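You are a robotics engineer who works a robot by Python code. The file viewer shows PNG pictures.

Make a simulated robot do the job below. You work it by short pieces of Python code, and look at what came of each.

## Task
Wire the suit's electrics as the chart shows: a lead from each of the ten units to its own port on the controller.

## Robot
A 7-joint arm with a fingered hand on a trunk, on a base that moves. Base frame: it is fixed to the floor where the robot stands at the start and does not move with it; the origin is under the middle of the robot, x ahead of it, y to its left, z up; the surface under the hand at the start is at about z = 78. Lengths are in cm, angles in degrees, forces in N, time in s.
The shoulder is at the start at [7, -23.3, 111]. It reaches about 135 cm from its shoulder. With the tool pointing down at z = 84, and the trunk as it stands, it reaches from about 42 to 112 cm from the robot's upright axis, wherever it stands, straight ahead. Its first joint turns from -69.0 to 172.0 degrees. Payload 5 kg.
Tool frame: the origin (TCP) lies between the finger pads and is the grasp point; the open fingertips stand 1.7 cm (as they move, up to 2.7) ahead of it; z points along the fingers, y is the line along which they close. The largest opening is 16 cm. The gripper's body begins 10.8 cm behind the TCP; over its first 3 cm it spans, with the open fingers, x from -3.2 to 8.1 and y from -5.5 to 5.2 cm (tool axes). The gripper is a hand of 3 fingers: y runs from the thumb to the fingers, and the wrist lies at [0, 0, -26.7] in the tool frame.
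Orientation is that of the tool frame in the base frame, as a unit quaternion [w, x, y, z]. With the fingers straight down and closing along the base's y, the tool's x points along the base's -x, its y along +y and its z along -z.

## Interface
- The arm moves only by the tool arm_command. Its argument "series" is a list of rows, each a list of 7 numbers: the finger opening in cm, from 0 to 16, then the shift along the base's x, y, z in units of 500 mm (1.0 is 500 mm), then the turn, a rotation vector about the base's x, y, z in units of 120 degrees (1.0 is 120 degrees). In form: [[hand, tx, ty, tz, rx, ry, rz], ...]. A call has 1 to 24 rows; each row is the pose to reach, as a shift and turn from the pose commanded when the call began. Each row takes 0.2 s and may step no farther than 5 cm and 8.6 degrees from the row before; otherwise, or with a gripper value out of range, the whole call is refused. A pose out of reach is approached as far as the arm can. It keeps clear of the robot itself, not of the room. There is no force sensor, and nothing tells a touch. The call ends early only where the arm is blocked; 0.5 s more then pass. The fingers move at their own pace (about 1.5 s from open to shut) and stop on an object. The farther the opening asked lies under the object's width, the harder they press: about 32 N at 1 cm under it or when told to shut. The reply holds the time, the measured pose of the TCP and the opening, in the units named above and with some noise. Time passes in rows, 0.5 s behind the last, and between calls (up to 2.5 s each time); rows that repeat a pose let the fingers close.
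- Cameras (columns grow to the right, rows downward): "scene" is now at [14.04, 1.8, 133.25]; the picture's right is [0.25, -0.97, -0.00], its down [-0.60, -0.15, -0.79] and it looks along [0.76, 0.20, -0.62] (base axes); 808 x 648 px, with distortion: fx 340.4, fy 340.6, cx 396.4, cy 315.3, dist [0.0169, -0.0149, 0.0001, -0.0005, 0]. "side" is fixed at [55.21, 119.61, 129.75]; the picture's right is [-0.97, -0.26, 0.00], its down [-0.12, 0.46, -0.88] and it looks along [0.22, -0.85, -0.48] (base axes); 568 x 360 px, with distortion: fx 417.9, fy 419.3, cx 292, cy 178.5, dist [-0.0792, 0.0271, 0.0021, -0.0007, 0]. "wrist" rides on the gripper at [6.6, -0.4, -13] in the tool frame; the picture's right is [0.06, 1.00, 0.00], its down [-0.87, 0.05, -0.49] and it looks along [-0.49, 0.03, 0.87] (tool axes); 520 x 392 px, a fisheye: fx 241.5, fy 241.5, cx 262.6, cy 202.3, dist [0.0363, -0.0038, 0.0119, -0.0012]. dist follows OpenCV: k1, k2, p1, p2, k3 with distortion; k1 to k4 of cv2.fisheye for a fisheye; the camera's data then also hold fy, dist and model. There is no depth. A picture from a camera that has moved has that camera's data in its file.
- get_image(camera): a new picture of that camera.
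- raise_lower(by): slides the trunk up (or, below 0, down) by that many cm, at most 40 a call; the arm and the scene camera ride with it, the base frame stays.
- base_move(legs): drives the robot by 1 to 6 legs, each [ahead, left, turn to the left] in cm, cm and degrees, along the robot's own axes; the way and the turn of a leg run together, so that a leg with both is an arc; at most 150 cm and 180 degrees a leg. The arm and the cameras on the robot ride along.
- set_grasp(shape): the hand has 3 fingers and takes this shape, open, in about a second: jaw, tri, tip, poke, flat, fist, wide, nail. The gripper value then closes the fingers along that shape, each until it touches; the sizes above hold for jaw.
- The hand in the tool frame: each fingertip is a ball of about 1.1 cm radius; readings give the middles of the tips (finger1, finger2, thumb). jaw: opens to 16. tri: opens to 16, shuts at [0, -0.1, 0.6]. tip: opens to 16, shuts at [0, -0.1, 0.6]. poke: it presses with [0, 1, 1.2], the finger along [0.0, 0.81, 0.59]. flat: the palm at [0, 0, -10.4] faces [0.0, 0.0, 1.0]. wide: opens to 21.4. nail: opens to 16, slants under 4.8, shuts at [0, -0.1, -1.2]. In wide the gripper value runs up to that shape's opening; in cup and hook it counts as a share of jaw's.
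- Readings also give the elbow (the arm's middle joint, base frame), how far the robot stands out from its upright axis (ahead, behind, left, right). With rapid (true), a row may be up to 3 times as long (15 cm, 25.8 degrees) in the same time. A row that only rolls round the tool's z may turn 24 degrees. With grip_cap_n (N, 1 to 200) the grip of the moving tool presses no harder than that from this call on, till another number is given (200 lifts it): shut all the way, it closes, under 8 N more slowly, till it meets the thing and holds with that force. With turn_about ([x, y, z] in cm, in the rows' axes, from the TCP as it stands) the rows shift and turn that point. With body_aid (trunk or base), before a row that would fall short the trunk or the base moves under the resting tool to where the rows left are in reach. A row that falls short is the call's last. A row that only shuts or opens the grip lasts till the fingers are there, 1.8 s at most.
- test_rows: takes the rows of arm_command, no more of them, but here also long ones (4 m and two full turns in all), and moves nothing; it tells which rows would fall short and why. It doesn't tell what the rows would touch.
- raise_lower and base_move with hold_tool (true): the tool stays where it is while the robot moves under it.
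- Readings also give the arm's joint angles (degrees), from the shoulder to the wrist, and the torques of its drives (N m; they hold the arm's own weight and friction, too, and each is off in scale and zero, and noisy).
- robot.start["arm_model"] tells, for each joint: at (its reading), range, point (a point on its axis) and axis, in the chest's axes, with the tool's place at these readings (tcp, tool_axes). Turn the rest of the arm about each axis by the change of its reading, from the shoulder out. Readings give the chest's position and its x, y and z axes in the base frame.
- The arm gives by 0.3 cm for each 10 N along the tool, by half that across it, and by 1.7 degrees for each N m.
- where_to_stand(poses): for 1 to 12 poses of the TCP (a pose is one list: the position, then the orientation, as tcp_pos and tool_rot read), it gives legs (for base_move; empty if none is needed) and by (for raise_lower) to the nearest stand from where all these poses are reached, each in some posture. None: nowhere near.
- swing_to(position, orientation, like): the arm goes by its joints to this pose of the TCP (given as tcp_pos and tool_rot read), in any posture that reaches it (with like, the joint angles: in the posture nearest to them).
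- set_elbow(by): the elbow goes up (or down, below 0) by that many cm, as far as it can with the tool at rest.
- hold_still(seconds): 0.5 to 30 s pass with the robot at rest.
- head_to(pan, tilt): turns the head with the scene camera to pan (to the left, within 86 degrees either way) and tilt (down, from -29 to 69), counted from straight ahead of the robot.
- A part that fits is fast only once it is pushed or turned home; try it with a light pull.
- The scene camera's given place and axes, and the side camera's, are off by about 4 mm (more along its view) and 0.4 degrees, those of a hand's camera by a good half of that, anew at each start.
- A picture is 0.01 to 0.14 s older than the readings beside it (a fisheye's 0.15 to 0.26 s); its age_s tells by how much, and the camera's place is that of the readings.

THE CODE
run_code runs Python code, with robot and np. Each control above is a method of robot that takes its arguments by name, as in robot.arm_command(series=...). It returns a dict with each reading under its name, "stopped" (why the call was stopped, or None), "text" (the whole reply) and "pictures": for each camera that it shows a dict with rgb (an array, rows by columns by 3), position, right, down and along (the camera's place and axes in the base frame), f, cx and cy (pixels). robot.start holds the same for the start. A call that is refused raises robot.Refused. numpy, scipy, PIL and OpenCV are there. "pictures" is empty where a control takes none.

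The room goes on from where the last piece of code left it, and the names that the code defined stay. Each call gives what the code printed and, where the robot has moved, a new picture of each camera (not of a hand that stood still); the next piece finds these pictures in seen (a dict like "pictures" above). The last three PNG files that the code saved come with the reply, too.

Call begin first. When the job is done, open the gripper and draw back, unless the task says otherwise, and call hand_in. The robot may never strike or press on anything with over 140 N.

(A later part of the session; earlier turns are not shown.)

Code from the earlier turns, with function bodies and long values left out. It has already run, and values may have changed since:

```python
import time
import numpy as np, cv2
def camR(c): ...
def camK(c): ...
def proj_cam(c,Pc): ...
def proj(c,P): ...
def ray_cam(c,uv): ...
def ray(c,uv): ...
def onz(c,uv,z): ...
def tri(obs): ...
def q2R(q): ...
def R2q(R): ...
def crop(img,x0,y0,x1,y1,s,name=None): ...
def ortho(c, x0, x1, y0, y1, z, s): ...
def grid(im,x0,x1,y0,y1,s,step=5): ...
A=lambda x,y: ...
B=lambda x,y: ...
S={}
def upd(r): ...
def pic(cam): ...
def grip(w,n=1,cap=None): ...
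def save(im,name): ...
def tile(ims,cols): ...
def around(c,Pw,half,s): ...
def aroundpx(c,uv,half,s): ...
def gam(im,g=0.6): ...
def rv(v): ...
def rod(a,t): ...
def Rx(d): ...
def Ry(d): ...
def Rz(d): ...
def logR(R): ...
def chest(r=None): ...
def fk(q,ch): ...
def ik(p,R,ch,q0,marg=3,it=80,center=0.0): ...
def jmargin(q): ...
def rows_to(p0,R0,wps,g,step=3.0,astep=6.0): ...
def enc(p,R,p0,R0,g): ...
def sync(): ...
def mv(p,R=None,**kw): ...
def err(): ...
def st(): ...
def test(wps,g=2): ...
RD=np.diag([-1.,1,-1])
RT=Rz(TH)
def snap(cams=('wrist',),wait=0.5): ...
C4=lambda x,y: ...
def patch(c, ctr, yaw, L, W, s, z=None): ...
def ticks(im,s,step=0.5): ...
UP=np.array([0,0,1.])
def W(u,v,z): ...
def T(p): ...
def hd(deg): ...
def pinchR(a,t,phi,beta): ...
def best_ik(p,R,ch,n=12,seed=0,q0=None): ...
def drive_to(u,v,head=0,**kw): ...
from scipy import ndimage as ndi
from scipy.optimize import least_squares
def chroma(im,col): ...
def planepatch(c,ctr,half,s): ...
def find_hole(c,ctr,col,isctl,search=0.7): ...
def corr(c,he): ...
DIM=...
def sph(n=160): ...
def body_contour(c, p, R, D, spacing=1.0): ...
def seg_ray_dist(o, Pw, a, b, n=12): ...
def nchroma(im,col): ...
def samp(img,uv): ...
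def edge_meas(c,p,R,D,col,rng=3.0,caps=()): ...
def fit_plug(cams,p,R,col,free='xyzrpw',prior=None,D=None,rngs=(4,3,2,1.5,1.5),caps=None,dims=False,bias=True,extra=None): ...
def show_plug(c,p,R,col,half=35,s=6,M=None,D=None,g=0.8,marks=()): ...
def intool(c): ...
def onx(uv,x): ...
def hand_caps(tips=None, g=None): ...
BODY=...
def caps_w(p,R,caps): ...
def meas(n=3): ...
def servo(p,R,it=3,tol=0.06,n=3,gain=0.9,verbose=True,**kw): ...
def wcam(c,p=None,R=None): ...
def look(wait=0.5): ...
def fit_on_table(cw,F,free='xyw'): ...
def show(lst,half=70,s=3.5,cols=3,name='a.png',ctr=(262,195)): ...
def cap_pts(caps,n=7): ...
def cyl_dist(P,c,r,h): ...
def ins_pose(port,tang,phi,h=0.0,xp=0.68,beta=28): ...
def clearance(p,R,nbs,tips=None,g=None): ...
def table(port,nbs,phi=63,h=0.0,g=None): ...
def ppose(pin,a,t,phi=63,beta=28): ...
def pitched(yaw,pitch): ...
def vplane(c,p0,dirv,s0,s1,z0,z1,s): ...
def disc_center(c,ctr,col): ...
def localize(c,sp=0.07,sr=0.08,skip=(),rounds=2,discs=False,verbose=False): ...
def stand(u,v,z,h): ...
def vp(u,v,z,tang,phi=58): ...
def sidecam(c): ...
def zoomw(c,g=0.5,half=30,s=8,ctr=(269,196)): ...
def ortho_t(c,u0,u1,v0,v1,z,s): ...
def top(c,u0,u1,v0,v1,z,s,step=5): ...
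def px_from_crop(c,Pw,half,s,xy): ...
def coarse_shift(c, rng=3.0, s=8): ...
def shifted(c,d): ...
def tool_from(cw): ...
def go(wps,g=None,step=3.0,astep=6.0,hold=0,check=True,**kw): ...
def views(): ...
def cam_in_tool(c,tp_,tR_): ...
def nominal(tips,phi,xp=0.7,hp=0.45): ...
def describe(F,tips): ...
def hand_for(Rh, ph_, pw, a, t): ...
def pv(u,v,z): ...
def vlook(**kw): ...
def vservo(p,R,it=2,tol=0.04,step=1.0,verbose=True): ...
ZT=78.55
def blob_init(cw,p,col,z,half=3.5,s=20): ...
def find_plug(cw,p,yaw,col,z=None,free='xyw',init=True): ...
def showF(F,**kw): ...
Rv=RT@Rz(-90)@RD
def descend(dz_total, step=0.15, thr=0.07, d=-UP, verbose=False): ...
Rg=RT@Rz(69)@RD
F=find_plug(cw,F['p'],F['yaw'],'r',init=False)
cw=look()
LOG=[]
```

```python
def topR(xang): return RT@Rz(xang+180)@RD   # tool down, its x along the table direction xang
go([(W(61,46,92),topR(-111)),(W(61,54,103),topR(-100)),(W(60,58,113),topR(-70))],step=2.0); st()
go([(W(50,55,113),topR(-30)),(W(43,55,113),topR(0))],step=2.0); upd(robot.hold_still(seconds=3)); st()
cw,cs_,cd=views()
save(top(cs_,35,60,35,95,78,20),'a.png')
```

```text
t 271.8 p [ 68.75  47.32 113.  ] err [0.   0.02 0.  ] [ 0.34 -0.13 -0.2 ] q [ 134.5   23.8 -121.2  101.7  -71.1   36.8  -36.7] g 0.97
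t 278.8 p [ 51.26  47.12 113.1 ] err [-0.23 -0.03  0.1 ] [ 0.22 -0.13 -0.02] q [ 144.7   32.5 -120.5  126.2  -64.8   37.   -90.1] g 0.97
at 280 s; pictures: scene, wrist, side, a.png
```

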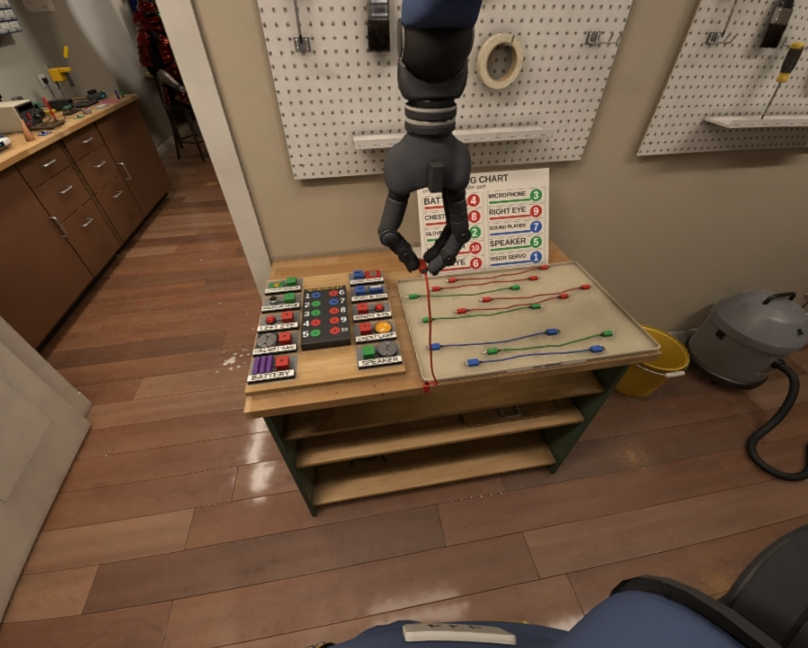

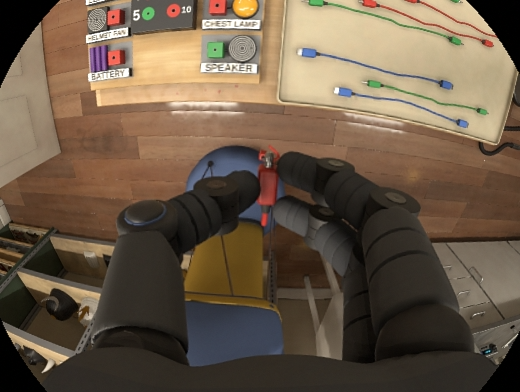

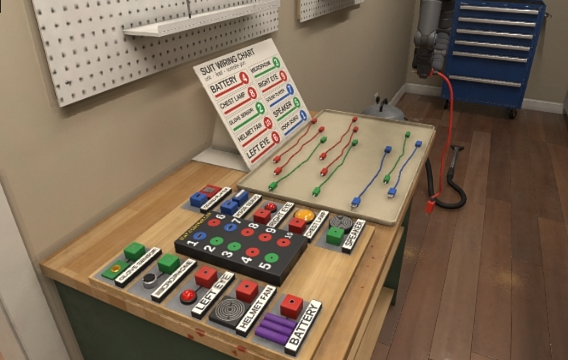

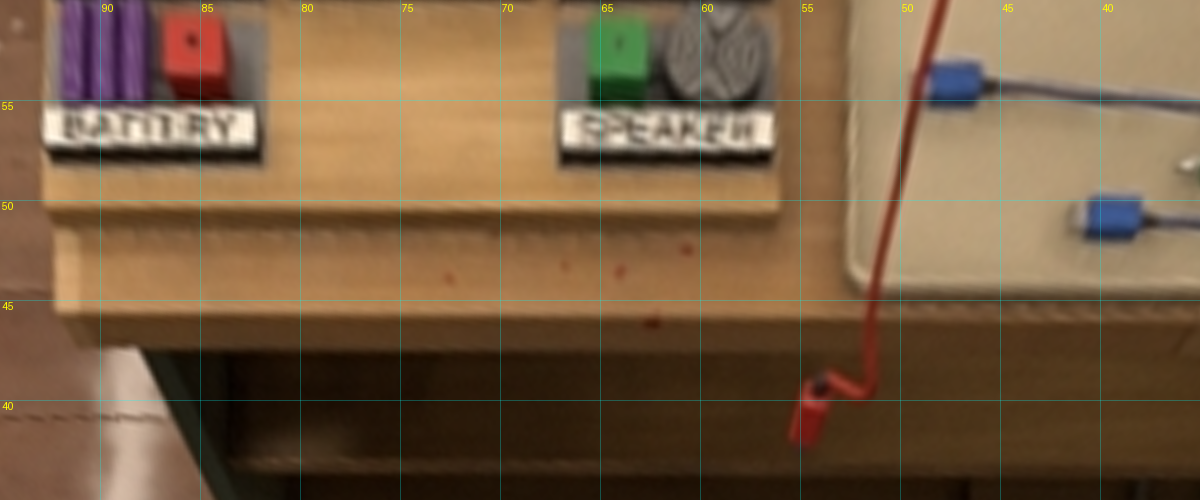

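```python
X,e=tri([(cs_,(426.5,389)),(cd,(430.5,207))]); print(T(X),e)
save(tile([gam(aroundpx(cs_,(428,380),30,12),0.7),gam(aroundpx(cd,(435,195),30,12),0.7)],2),'a.png')
```

```text
[38.18 53.97 85.61] [0.19062015440115687, 0.1966708438507148]
at 280 s; pictures: a.png
```

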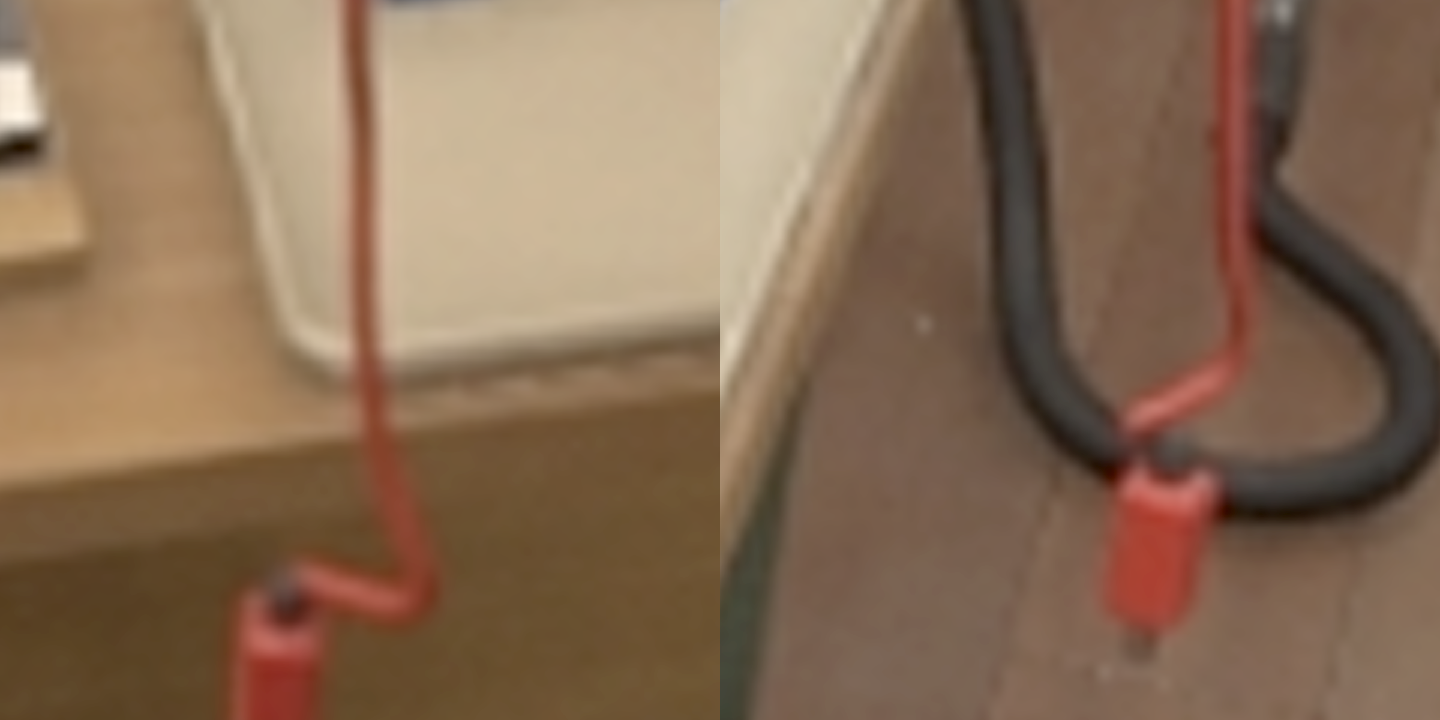

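```python
R0=topR(0)
go([(W(45,55,102),R0),(W(49,54.8,101.3),R0),(W(55,54.8,98),R0),(W(61,54.8,93),R0),(W(66,54.8,87),R0),(W(68.5,54.8,82.5),R0)],step=1.5); upd(robot.hold_still(seconds=1)); st()
cw,cs_,cd=views()
Xa=W(43,54,74)
save(tile([gam(around(cs_,Xa,30,12),0.7),gam(around(cd,Xa,30,12),0.7)],2),'a.png')
```

```text
t 291.9 p [76.37 42.69 82.55] err [-0.24 -0.05  0.05] [ 0.22 -0.13 -0.26] q [ 110.6   23.6 -126.2   93.6  -61.1   16.8 -111.3] g 0.93
at 293 s; pictures: scene, wrist, side, a.png
```

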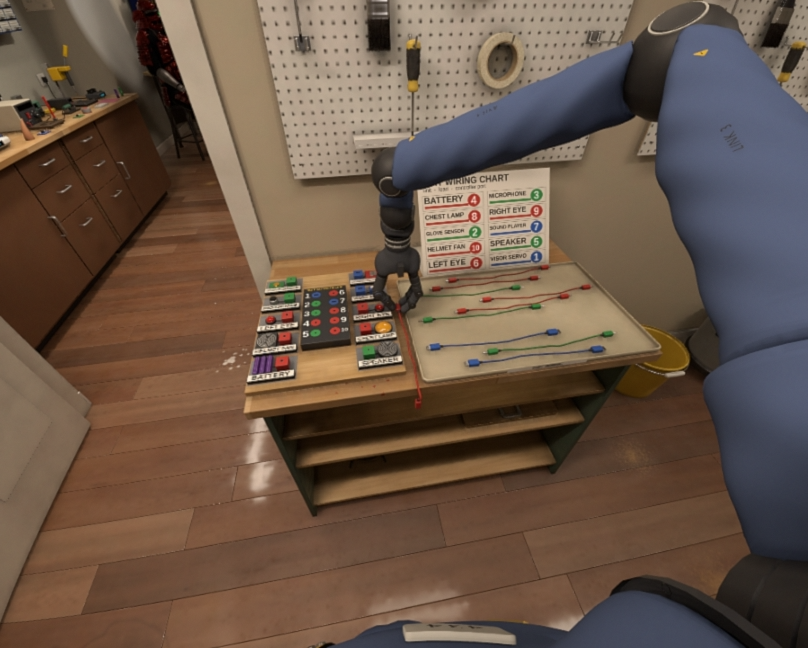

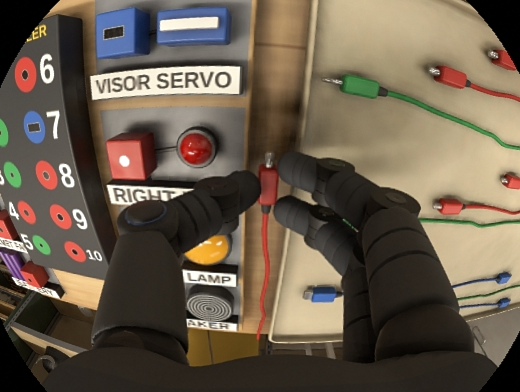

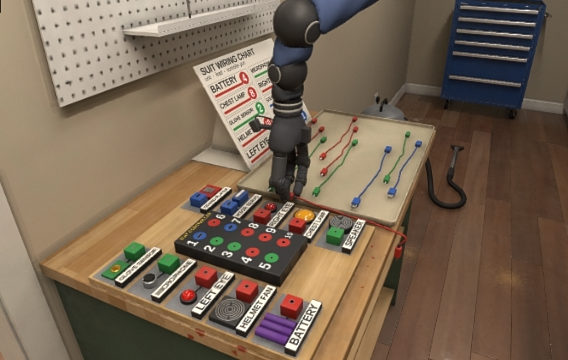

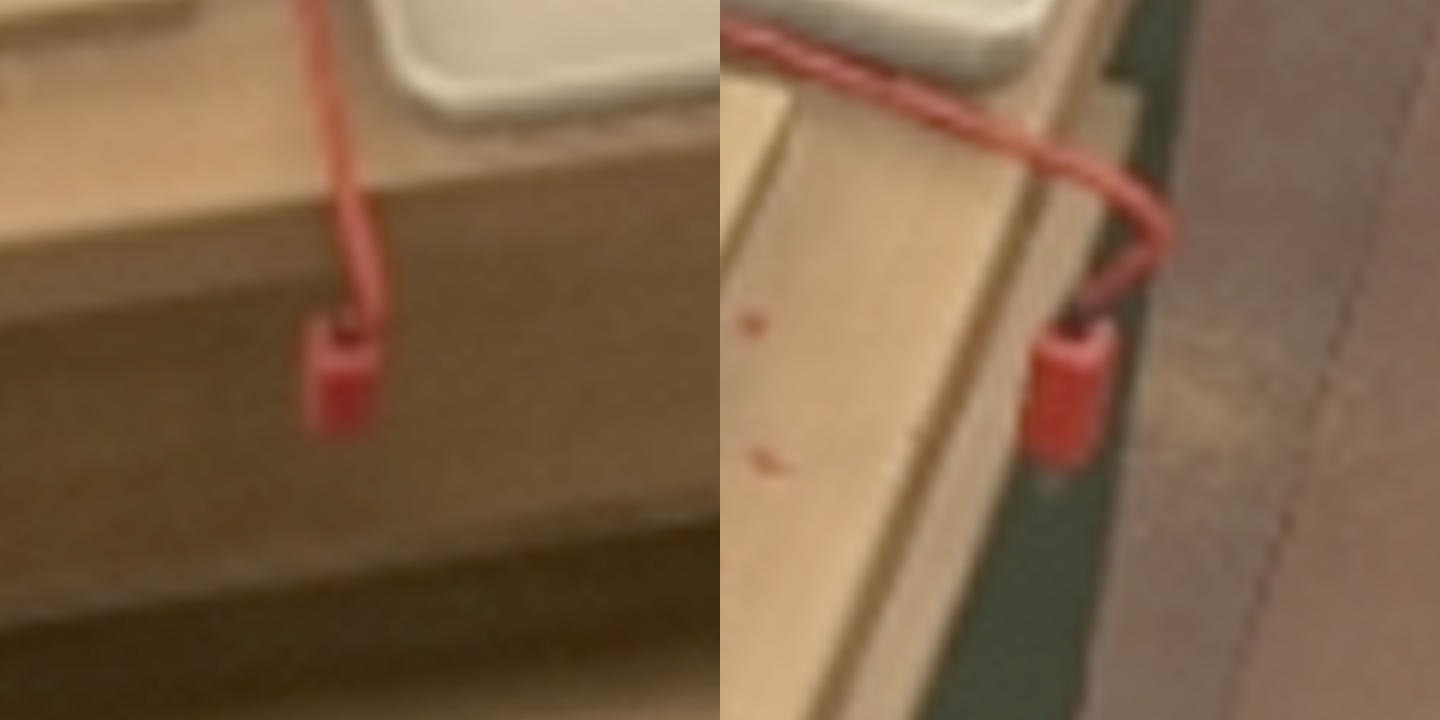

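```python
mv(W(68.5,54.8,81.6),step=0.5); grip(2.2,2,cap=10); mv(W(68.5,54.8,90),step=2)
cs_,cd=snap(('scene','side')); cd=sidecam(cd); cs_=localize(shifted(cs_,coarse_shift(cs_)),sp=.5,sr=.4,discs=True)
def blob_px(c,Pw,col,half=14):
    u0=proj(c,Pw)[0]; s=6; im=aroundpx(c,u0,half,s); ch=nchroma(im,col)/np.sqrt(im.max(2)+20.)*12
    px=c['f']/np.linalg.norm(Pw-c['position'])*s; k=int(px*0.75)|1
    m=cv2.morphologyEx((ch>0.55*ch.max()).astype(np.uint8),cv2.MORPH_OPEN,cv2.getStructuringElement(cv2.MORPH_ELLIPSE,(k,k)))
    lab,n=ndi.label(m); cs=[np.array(ndi.center_of_mass(lab==i+1))[::-1] for i in range(n)]
    cc=min(cs,key=lambda q:np.linalg.norm(q-half*s)); return u0-half+(cc+.5)/s
XA,e=tri([(cs_,blob_px(cs_,W(43,54,74),'r')),(cd,blob_px(cd,W(43,54,74),'r'))]); print(T(XA),e)
r=drive_to(-24,72,0,hold_tool=True)
a,t=-UP,hd(180)
wps=[(W(55,55,92),topR(-90)),(W(42,55,92),topR(-170)),ppose(XA+W(-5,0,5),a,t,63)]
print(test(wps,5))
```

```text
[43.43 54.11 73.8 ] [1.9832798177132713, 2.1999556294679414]
base [-24.31  72.23   0.  ] 0.09999999999999964 tcp [68.03 54.59 89.99]
every row is in reach
fingertips at the last pose, as now bent (base frame): [[44.5, 48.5, 77.2], [47.1, 49.4, 78.5], [46.9, 44.8, 79.0]]
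at 301 s; pictures: scene, wrist, side
```

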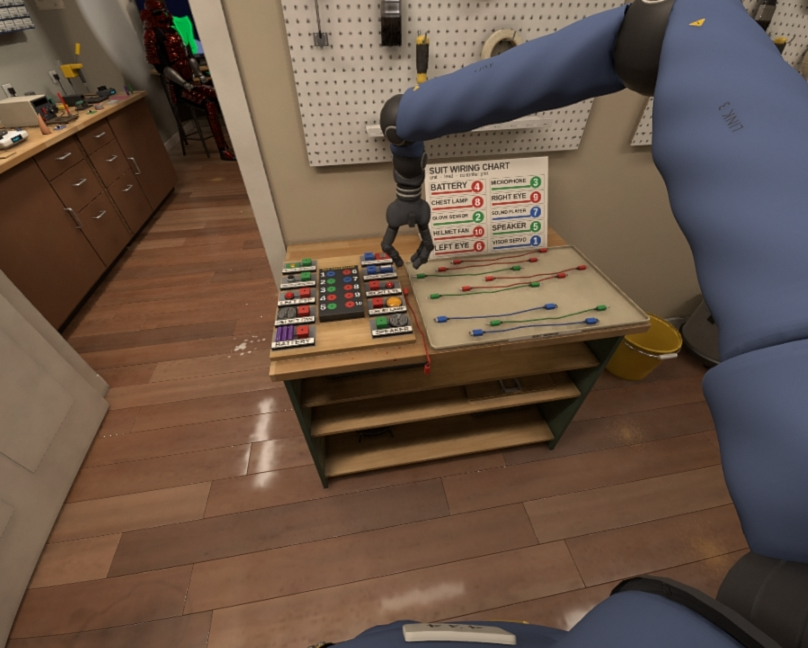

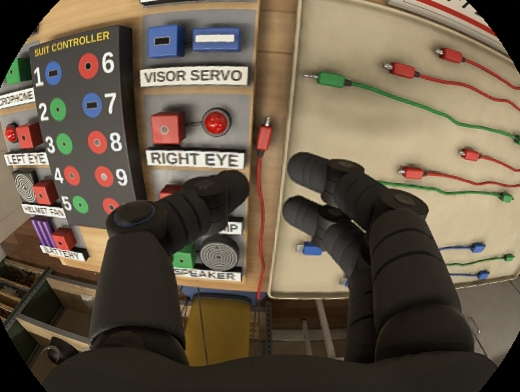

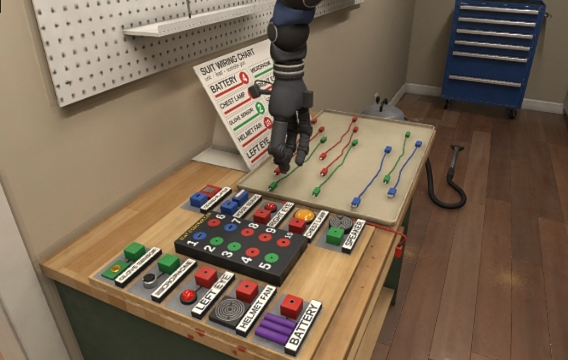

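```python
lib10=r'''
def fit_multi(cams,p,R,col,prior=(3,3,3,40,40,40),rngs=(5,4,3,2,1.5,1.5),sview=0.05,D=None,dims=False):
    D=dict(D or DIM[col]); p=np.array(p,float); p0,R0=p.copy(),R.copy(); sig=np.array(prior,float); nv=len(cams); dv=np.zeros((nv,3))
    caps=[caps_w(c['tp'],c['tR'],hand_caps(c['tips'])) if 'tp' in c else () for c in cams]
    for rng in rngs:
        M=[edge_meas(c,p+dv[i],R,D,col,rng,caps[i]) for i,c in enumerate(cams)]
        def res(x):
            pp=p+x[:3]; RR=R@rv(np.radians(x[3:6])); out=[]; d=x[10:].reshape(nv,3)
            for i,(c,(P3,nr,uv,gm)) in enumerate(zip(cams,M)):
                if len(P3)==0: continue
                Q=P3+np.sign(P3)*(np.abs(P3)>np.array([D['L'],D['w'],D['h']])/2-D['rad']-0.01)*x[7:10]/2
                r=(((proj(c,pp+d[i]+Q@RR.T)-uv)*nr).sum(1)+x[6])/0.3
                out.append(np.sign(r)*np.sqrt(2*np.log1p(r*r/2))*0.6)
            out.append(np.r_[pp-p0,np.degrees(logR(R0.T@RR))]/sig); out.append([(x[6]-0.2)/0.15]); out.append(x[7:10]/(1 if dims else 1e-5)); out.append(d.ravel()/sview)
            return np.concatenate(out)
        s=least_squares(res,np.r_[np.zeros(10),dv.ravel()],x_scale=np.r_[.1,.1,.1,3,3,3,.3,.1,.1,.1,np.full(3*nv,.05)],max_nfev=25); x=s.x
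        p=p+x[:3]; R=R@rv(np.radians(x[3:6])); dv=x[10:].reshape(nv,3)
        if dims: D['L']+=x[7]; D['w']+=x[8]; D['h']+=x[9]
    n=sum(len(m[0]) for m in M); sd=np.sqrt(np.diag(np.linalg.inv(s.jac.T@s.jac)))[:6]
    return dict(p=p,R=R,D=D,n=[len(m[0]) for m in M],rms=float(np.sqrt(np.mean((s.fun[:n]*0.5)**2))),sd=sd,M=M,bias=x[6],col=col,dv=dv,cams=cams,cost=s.cost/max(n,1))
def showM(F,half=36,s=6,cols=3,name='a.png'):
    save(tile([show_plug(c,F['p']+d,F['R'],F['col'],M=m,half=half,s=s,g=0.7,D=F['D']) for c,m,d in zip(F['cams'],F['M'],F['dv'])],cols),name)
def frame(a,t):
    a=a/np.linalg.norm(a); t=t-a*(t@a); t/=np.linalg.norm(t); return np.stack([a,np.cross(t,a),t],1)
def sayF(F):
    a=T(F['R'][:,0]); t=T(F['R'][:,2])
    print(' plug',T(F['p']),'a',a,'t',t,'n',F['n'],'rms %.2f bias %.2f'%(F['rms'],F['bias']),'sd',F['sd'])
def fit_free(cams,X,a,t,col,rolls=(0,30,-30)):
    uv=[blob_px(c,X,col,half=45) for c in cams]; X,e=tri(list(zip(cams,uv)))
    best=None
    for ro in rolls:
        F=fit_multi(cams,X,frame(a,t)@Rx(ro),col,rngs=(5,4,3,2,1.5,1.5))
        sc=sum(F['n'])/(1+4*F['rms']**2/0.2)
        if best is None or sc>best[0]: best=(sc,F)
    F=best[1]
    ks=[0,90,180,270] if col!='b' else [0,180]
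    F['R']=max([F['R']@Rx(k) for k in ks],key=lambda R:R[:,2]@t)
    F['M']=[edge_meas(c,F['p']+d,F['R'],F['D'],col,1.5) for c,d in zip(cams,F['dv'])]
    sayF(F); return F
'''
open('lib10.py','w').write(lib10); exec(lib10)
go(wps,g=7); st()
CA=[look()]
for tang,dv_ in [(145,4),(215,-4)]:
    mv(*ppose(XA+W(-5,dv_,2.5),a,hd(tang),55)); CA.append(look()); st()
FA=fit_free(CA,XA,-UP,hd(180),'r'); showM(FA)
```

```text
t 308.9 p [46.08 47.06 79.15] err [0.19 0.17 0.22] [-0.22 -0.15  0.05] q [ 104.8   38.7 -122.4  137.6  -68.5  -35.7   66.8] g 6.87
t 312.1 p [46.85 51.66 76.37] err [0.21 0.25 0.07] [ 0.16  0.   -0.22] q [ 111.     3.8 -136.9  130.8  -74.7  -25.4  131.2] g 6.88
t 315.6 p [45.44 42.44 76.41] err [-0.03  0.01  0.11] [ 0.05 -0.03  0.12] q [  98.1   65.2 -124.4  135.2  -32.9  -31.1  -11.6] g 6.92
 plug [42.8  54.29 73.79] a [-0.04 -0.01 -1.  ] t [-0.97  0.22  0.03] n [58, 64, 62] rms 0.30 bias 0.74 sd [0.05 0.03 0.05 1.44 0.83 0.5 ]
at 316 s; pictures: scene, wrist, side, a.png
```

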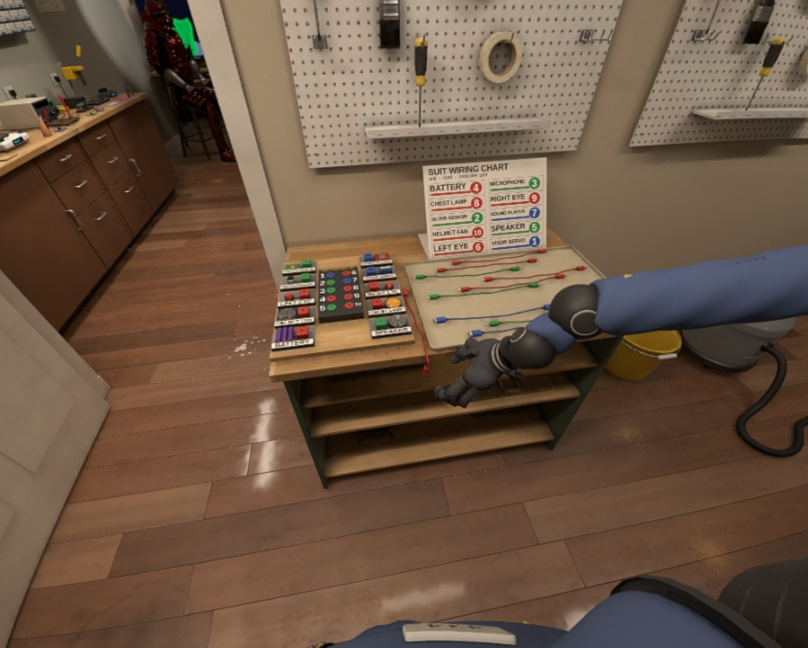

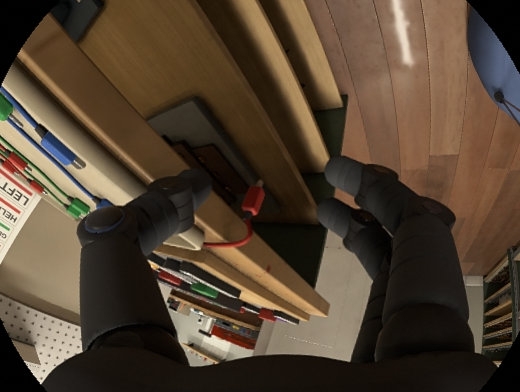

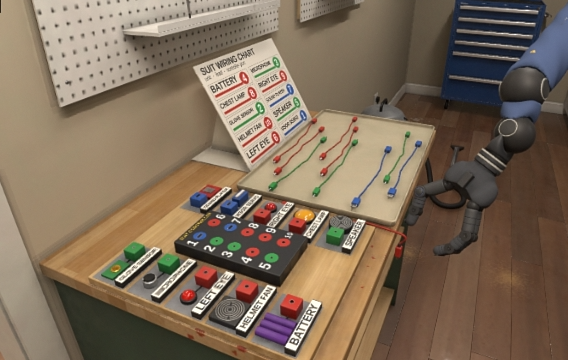

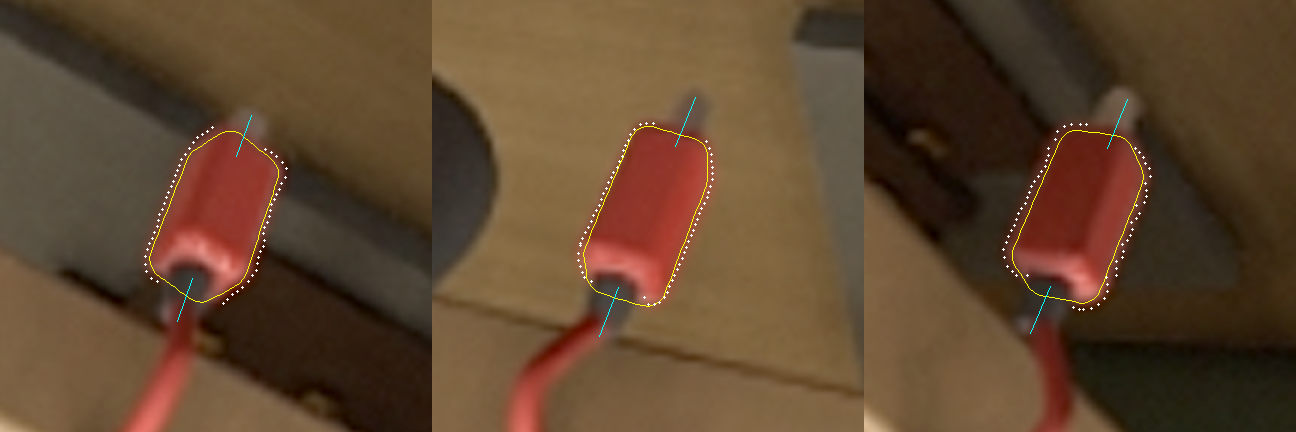

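```python
lib11=r'''
# boxes in table coordinates: (u0,u1,v0,v1,z0,z1)
BOX={'table':(44.2,106,-9,92,75.2,78.0),'tray':(44.8,83,-9,53.1,78,79.8),'board':(48.2,90.3,56.2,91.8,78,79.6),'ctl':(58.1,80.1,68.2,79.9,79,82.5),
 'left':(49.8,89,81.2,91.2,79,82.1),'right':(49.8,89,57,67,79,82.1),'wall':(103,120,-100,100,0,250),'shelf':(92,105,10,66,109,114),'panel':(47,100,86,89,0,76),'chart':(83,103,-1,43,78,106)}
def box_clear(p,R,tips=None,g=None,boxes=None,body=True):
    P,Rr=cap_pts(caps_w(p,R,hand_caps(tips,g)+(BODY if body else []))); P=P@RT; out={}
    for k in boxes or BOX:
        b=np.array(BOX[k]).reshape(3,2); d=np.maximum(b[:,0]-P,P-b[:,1])
        dist=np.linalg.norm(np.maximum(d,0),axis=1)+np.minimum(d.max(1),0)-Rr; out[k]=round(float(dist.min()),2)
    return out
def pinch_pose(F,phi,xp=0.6,hp=0.0,beta=29):
    a,t=F['R'][:,0],F['R'][:,2]
    if F['col']=='b': beta=beta-3.5
    return ppose(F['p']-xp*a+hp*t,a,t,phi,beta)
'''
open('lib11.py','w').write(lib11); exec(lib11)
for phi in [55,63,70,78]:
    p,R=pinch_pose(FA,phi); print(phi,[box_clear(p,R,g=g,boxes=['table','tray']) for g in (2.4,1.8,0.8)])
cs=[c for c in CA]
print(T(onz(CA[2],(329,306),78)),T(onz(CA[2],(130,150),78)))
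```

```text
55 [{'table': 0.53, 'tray': 2.13}, {'table': 0.61, 'tray': 2.21}, {'table': 0.44, 'tray': 2.35}]
63 [{'table': 0.52, 'tray': 1.78}, {'table': 0.6, 'tray': 1.86}, {'table': 0.44, 'tray': 1.98}]
70 [{'table': 0.48, 'tray': 1.41}, {'table': 0.56, 'tray': 1.49}, {'table': 0.45, 'tray': 1.62}]
78 [{'table': 0.35, 'tray': 0.86}, {'table': 0.42, 'tray': 0.9}, {'table': 0.41, 'tray': 0.97}]
[[40.41 77.29 78.  ]] [[42.96 42.91 78.  ]]
at 316 s; pictures: none, as the robot has not moved
```

```python
def rservo(p,R,it=1,step=1.0,**kw):
    mv(np.array(p)+S['off'],R,step=step,**kw); es=[]
    for k in range(it+1):
        cw=look(); es.append(S['cp']-S['mp']); S['off']=np.mean(es,0); e=p-S['mp']
        if k==it or np.abs(e).max()<0.05: break
        mv(p+S['off'])
    return cw
p,R=pinch_pose(FA,75); tt=FA['R'][:,2]
S['off']=np.zeros(3)
mv(p+5*tt+[0,0,1],R,g=2.8); cw=rservo(p+3*tt,R); CA.append(cw)
FA=fit_multi(CA,FA['p'],FA['R'],'r',rngs=(3,2,1.5)); sayF(FA)
p,R=pinch_pose(FA,75)
rservo(p+1.5*tt,R); cw=rservo(p,R,step=0.5); LOG=[cw]; print(T(p-S['mp']),S['tips'].tolist())
save(show_plug(cw,FA['p'],FA['R'],'r',half=50,s=7,g=0.6),'a.png')
```

```text
plug [42.8  54.29 73.79] a [-0.03 -0.01 -1.  ] t [-0.98  0.22  0.03] n [58, 64, 61, 71] rms 0.29 bias 0.74 sd [0.05 0.03 0.04 1.05 0.75 0.38]
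[ 0.1   0.11 -0.14] [[1.42, 2.52, 0.62], [-1.46, 2.41, 0.62], [-0.04, -2.63, 0.53]]
at 325 s; pictures: scene, wrist, side, a.png
```

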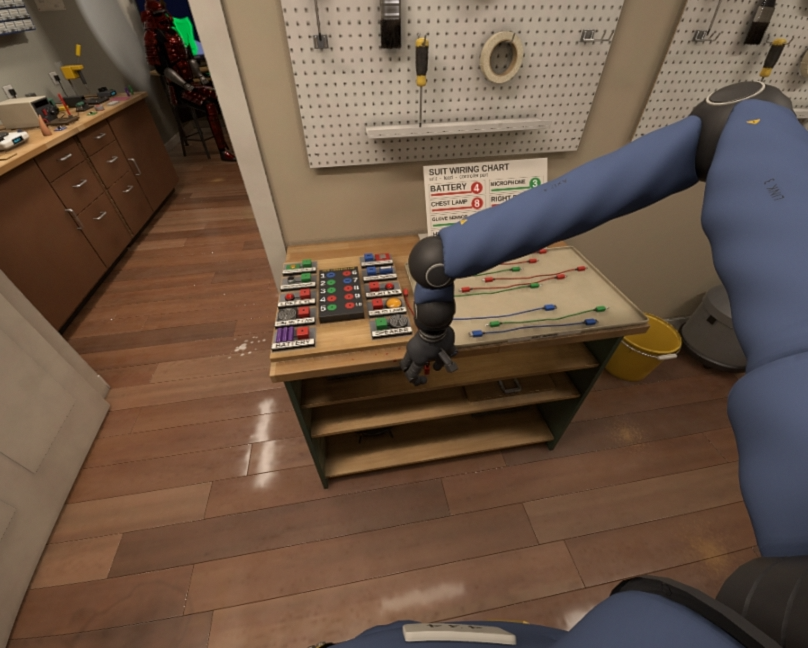

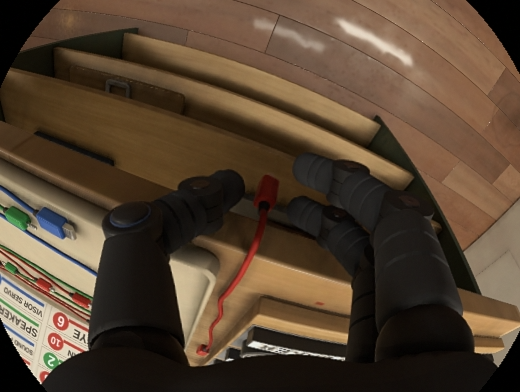

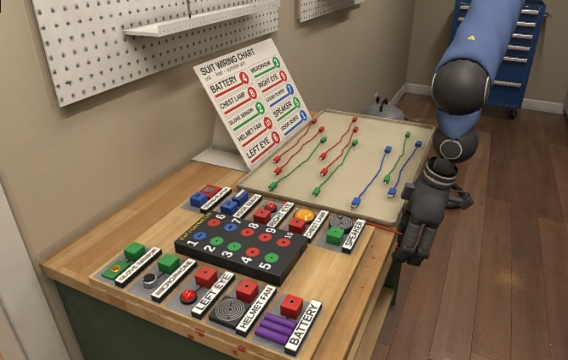

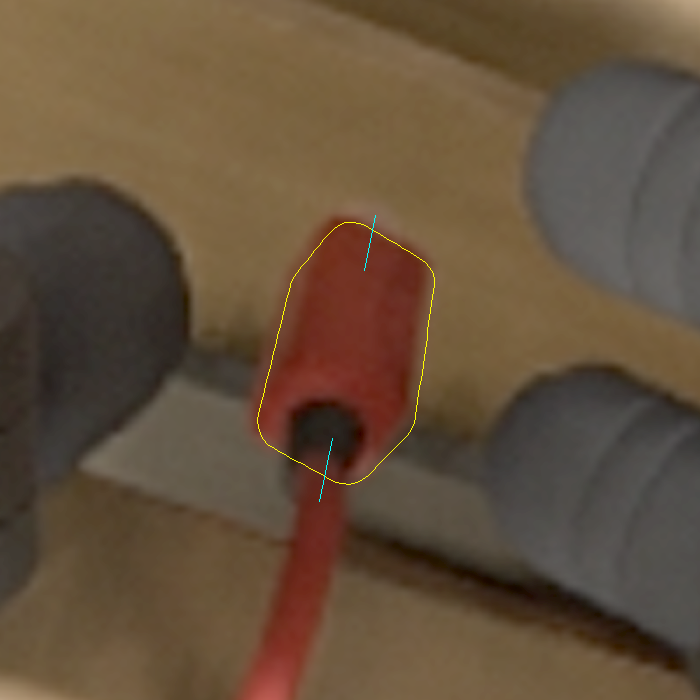

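```python
mv(S['cp']+(p-S['mp'])*0.5); LOG=[look()]
for w,cap in [(1.5,6),(1.1,6),(0.6,6),(0.1,12)]:
    grip(w,3,cap=cap); LOG.append(look()); print(w,cap,S['r']['grip_width'],S['tips'].tolist(),np.linalg.norm(S['tips'][1]-S['tips'][2]))
mv(S['cp']+W(-2,0,2),step=0.7); LOG.append(look()); print(S['tips'].tolist())
save(tile([zoomw(c) for c in LOG],3),'a.png')
```

```text
1.5 6 1.53 [[1.39, 1.84, 0.63], [-1.45, 1.79, 0.64], [-0.08, -1.99, 0.56]] 4.021405227031964
1.1 6 1.15 [[1.5, 1.68, 0.59], [-1.53, 1.6, 0.58], [-0.02, -1.72, 0.5]] 3.648136510603736
0.6 6 0.55 [[1.54, 1.12, 0.49], [-1.47, 1.53, 0.6], [-0.09, -1.44, 0.56]] 3.275194650703985
0.1 12 0.51 [[1.54, 0.56, 0.29], [-1.47, 1.53, 0.6], [-0.02, -1.2, 0.38]] 3.0989998386576274
[[1.54, 0.56, 0.29], [-1.47, 1.53, 0.6], [-0.02, -1.2, 0.38]]
at 335 s; pictures: scene, wrist, side, a.png
```

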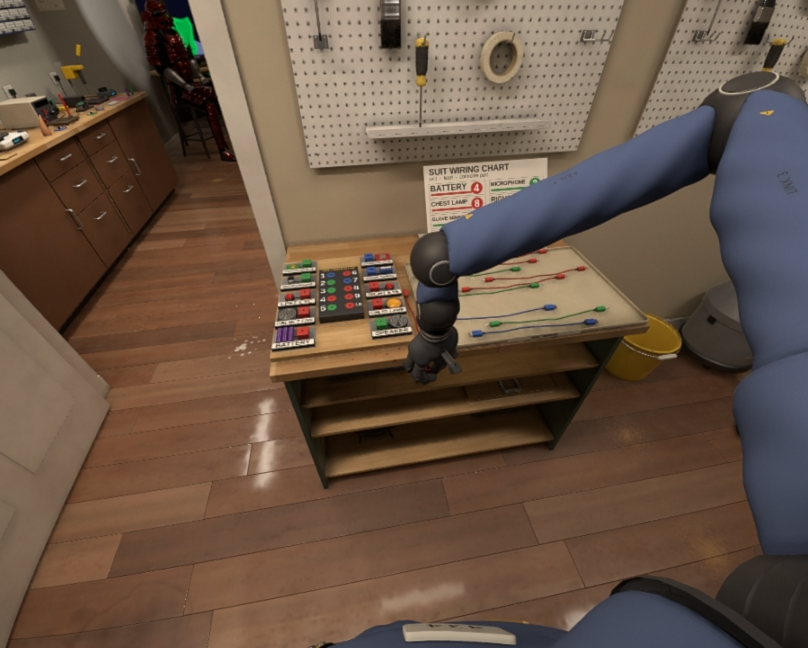

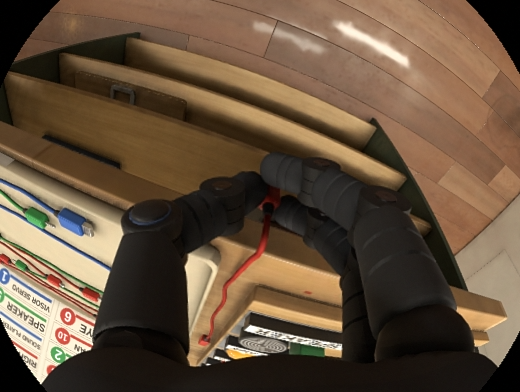

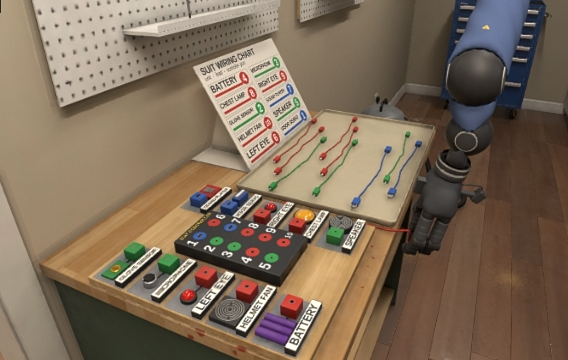

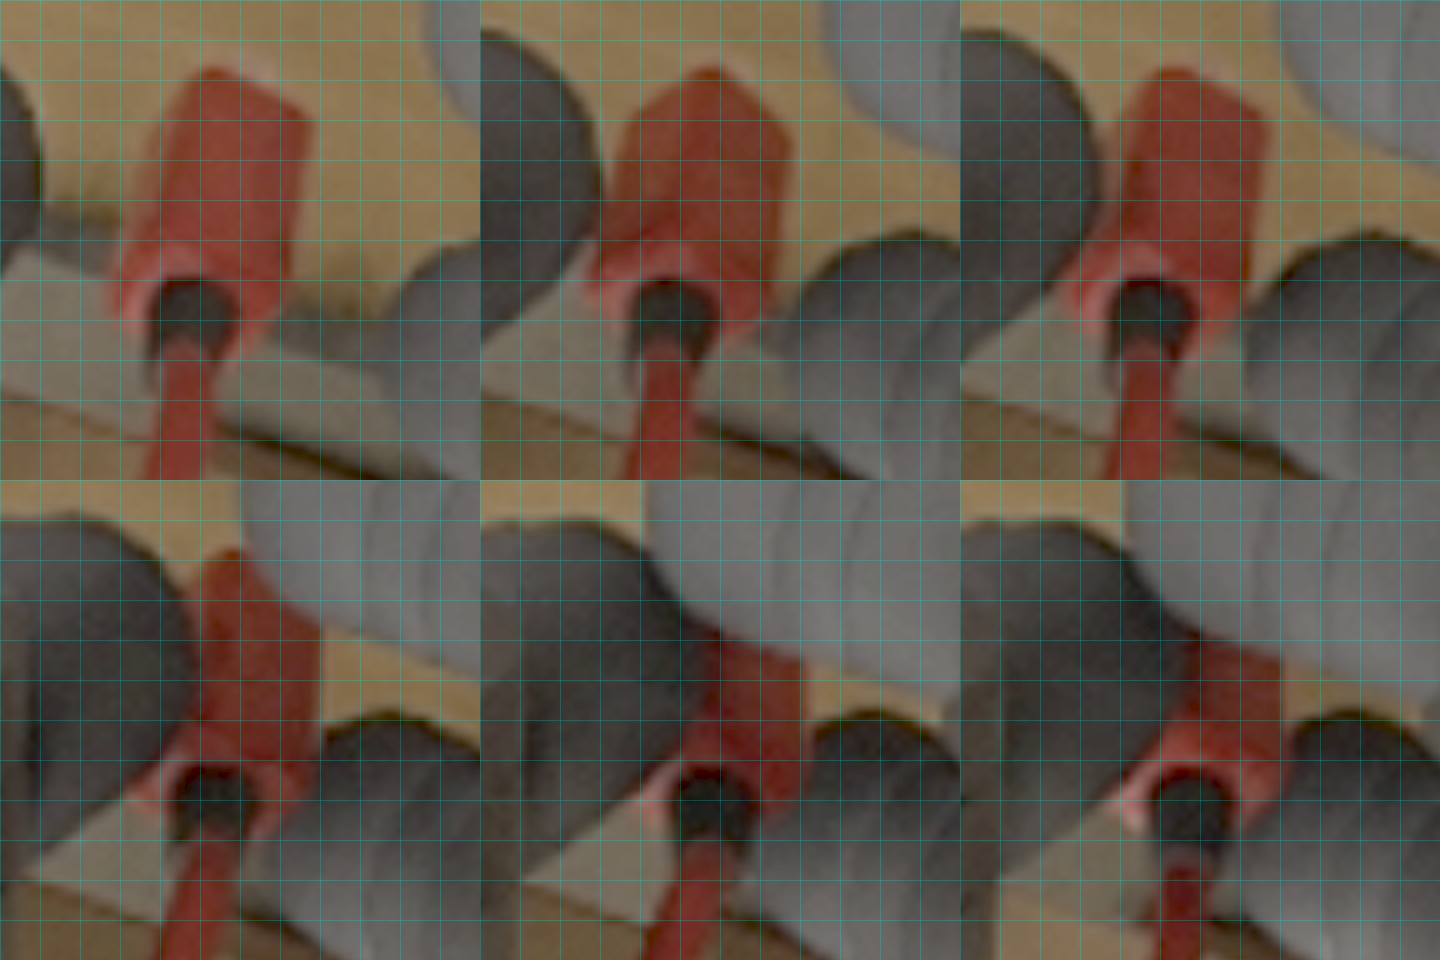

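```python
mv(S['cp']+W(-1.0,0,0.3),step=0.7); grip(4,3); upd(robot.hold_still(seconds=3)); cw=look(); LOG=[cw]
mv(S['cp']+W(-4,0,0),g=7,step=1.5); CA=[look()]
X0=W(41.5,54.3,74.5)
def vpose(ctr,a,t,phi,side=1):
    # groove grip: tool x toward t (side=1), plug middle of the grip at ctr
    ph=np.radians(phi); x=a*np.cos(ph)+t*np.sin(ph); z=a*np.sin(ph)-t*np.cos(ph); R=np.stack([x,np.cross(z,x),z],1)
    return np.array(ctr)-R@[0,0.15,0.55],R
for tang,dv_ in [(150,4),(215,-4)]:
    mv(*vpose(X0+W(-5.5,dv_,2.5),-UP,hd(tang),58)); CA.append(look())
FA=fit_free(CA,X0,-UP,hd(180),'r'); showM(FA,half=45,s=5)
```

```text
Traceback (most recent call last):
  File "code52", line 11, in <module>
    FA=fit_free(CA,X0,-UP,hd(180),'r'); showM(FA,half=45,s=5)
  File "code47", line 9, in blob_px
    cc=min(cs,key=lambda q:np.linalg.norm(q-half*s)); return u0-half+(cc+.5)/s
ValueError: min() iterable argument is empty
at 350 s; pictures: scene, wrist, side
```

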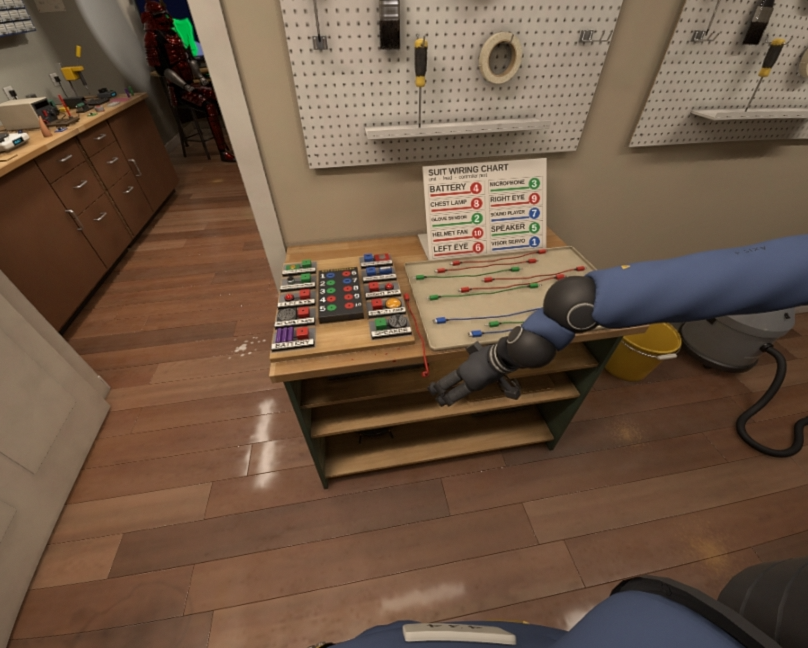

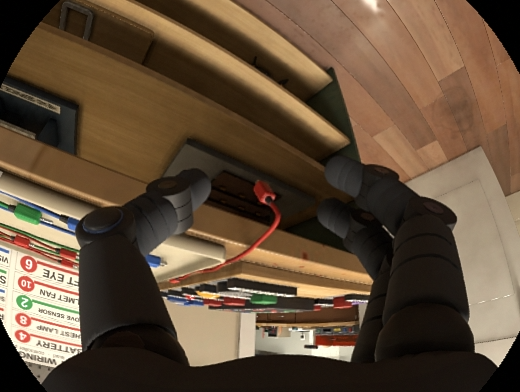

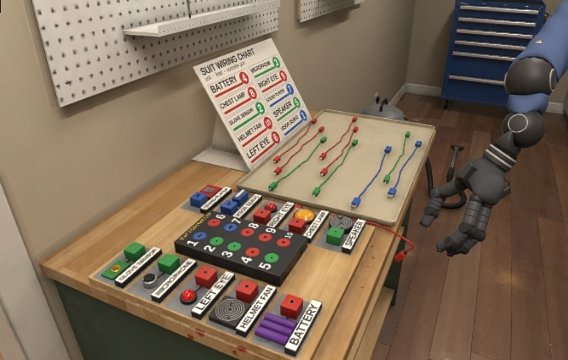

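```python
lib12=r'''
def colmap(c,col):
    if 'cm'+col not in c:
        f=c['rgb'].astype(np.float32); r,g,b=f[...,0],f[...,1],f[...,2]; m=f.max(2)+12
        x={'r':((r-g)/m-0.36)/0.14,'g':((g-r)/m-0.03)/0.2,'b':((b-r)/m-0.05)/0.25}[col]
        c['cm'+col]=np.clip(x,0,1)
    return c['cm'+col]
def occl(c,Pw):
    ok=np.ones(len(Pw),bool)
    if 'tp' in c:
        for a,b,r in caps_w(c['tp'],c['tR'],hand_caps(c['tips'])): ok&=seg_ray_dist(c['position'],Pw,a,b,5)>r
    return ~ok
def search_plug(cams,X,col,a0,t0,rng=3.5,maxtilt=75):
    # position: voxel vote with blurred colour maps
    g=np.arange(-rng,rng+.01,0.25); G=np.stack(np.meshgrid(g,g,g,indexing='ij'),-1).reshape(-1,3)+X; sc=np.zeros(len(G))
    for c in cams:
        px=c['f']/np.linalg.norm(X-c['position']); cm=cv2.GaussianBlur(colmap(c,col),(0,0),0.5*px)
        sc+=np.log(samp(cm,proj(c,G))+0.12)
    X=G[sc.argmax()]
    D=DIM[col]; rs=np.random.RandomState(0); Q=rs.uniform(-1,1,(150,3))*[D['L']/2-.1,D['w']/2-.12,D['h']/2-.12]
    Bt=np.array([[-D['L']/2-x,0,0] for x in(0.45,0.6,0.7)]); Cb=np.array([[-D['L']/2-x,0,0] for x in(1.0,1.2)])
    cms=[cv2.GaussianBlur(colmap(c,col),(0,0),1.0) for c in cams]; vis=[not occl(c,X[None])[0] for c in cams]
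    def score(p,R): return sum(samp(cm,proj(c,p+Q@R.T)).mean() for c,cm,v in zip(cams,cms,vis) if v)
    best=[]
    for a in sph(200):
        if a@a0<np.cos(np.radians(maxtilt)): continue
        for ro in ((0,) if col!='b' else (0,45,90,135)):
            R=frame(a,t0+1e-3)@Rx(ro); best.append((score(X,R),len(best),X,R))
    s,_,p,R=max(best)
    for k in range(500):
        f=1-k/550; p2=p+rs.randn(3)*0.12*f; R2=R@rv(rs.randn(3)*0.14*f); s2=score(p2,R2)
        if s2>s: s,p,R=s2,p2,R2
    return p,R,s/sum(vis)
def fit_free(cams,X,a,t,col,rolls=(0,30,-30),rng=3.5,maxtilt=75):
    X,R,s=search_plug(cams,X,col,a,t,rng,maxtilt); best=None
    for ro in rolls:
        F=fit_multi(cams,X,R@Rx(ro),col,rngs=(3,3,2,1.5,1.5))
        sc=sum(F['n'])/(1+4*F['rms']**2/0.2)
        if best is None or sc>best[0]: best=(sc,F)
    F=best[1]
    ks=[0,90,180,270] if col!='b' else [0,180]
    F['R']=max([F['R']@Rx(k) for k in ks],key=lambda R:R[:,2]@t)
    sayF(F); return F
'''
open('lib12.py','w').write(lib12); exec(lib12)
t0=time.time(); FA=fit_free(CA,X0,-UP,hd(180),'r'); showM(FA,half=45,s=5); print(time.time()-t0)
```

```text
plug [42.65 54.68 72.38] a [ 0.78 -0.01 -0.62] t [-0.46 -0.68 -0.57] n [21, 32, 33] rms 0.36 bias -0.02 sd [0.07 0.03 0.06 2.7  0.79 0.87]
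9.277808666229248
at 350 s; pictures: a.png
```

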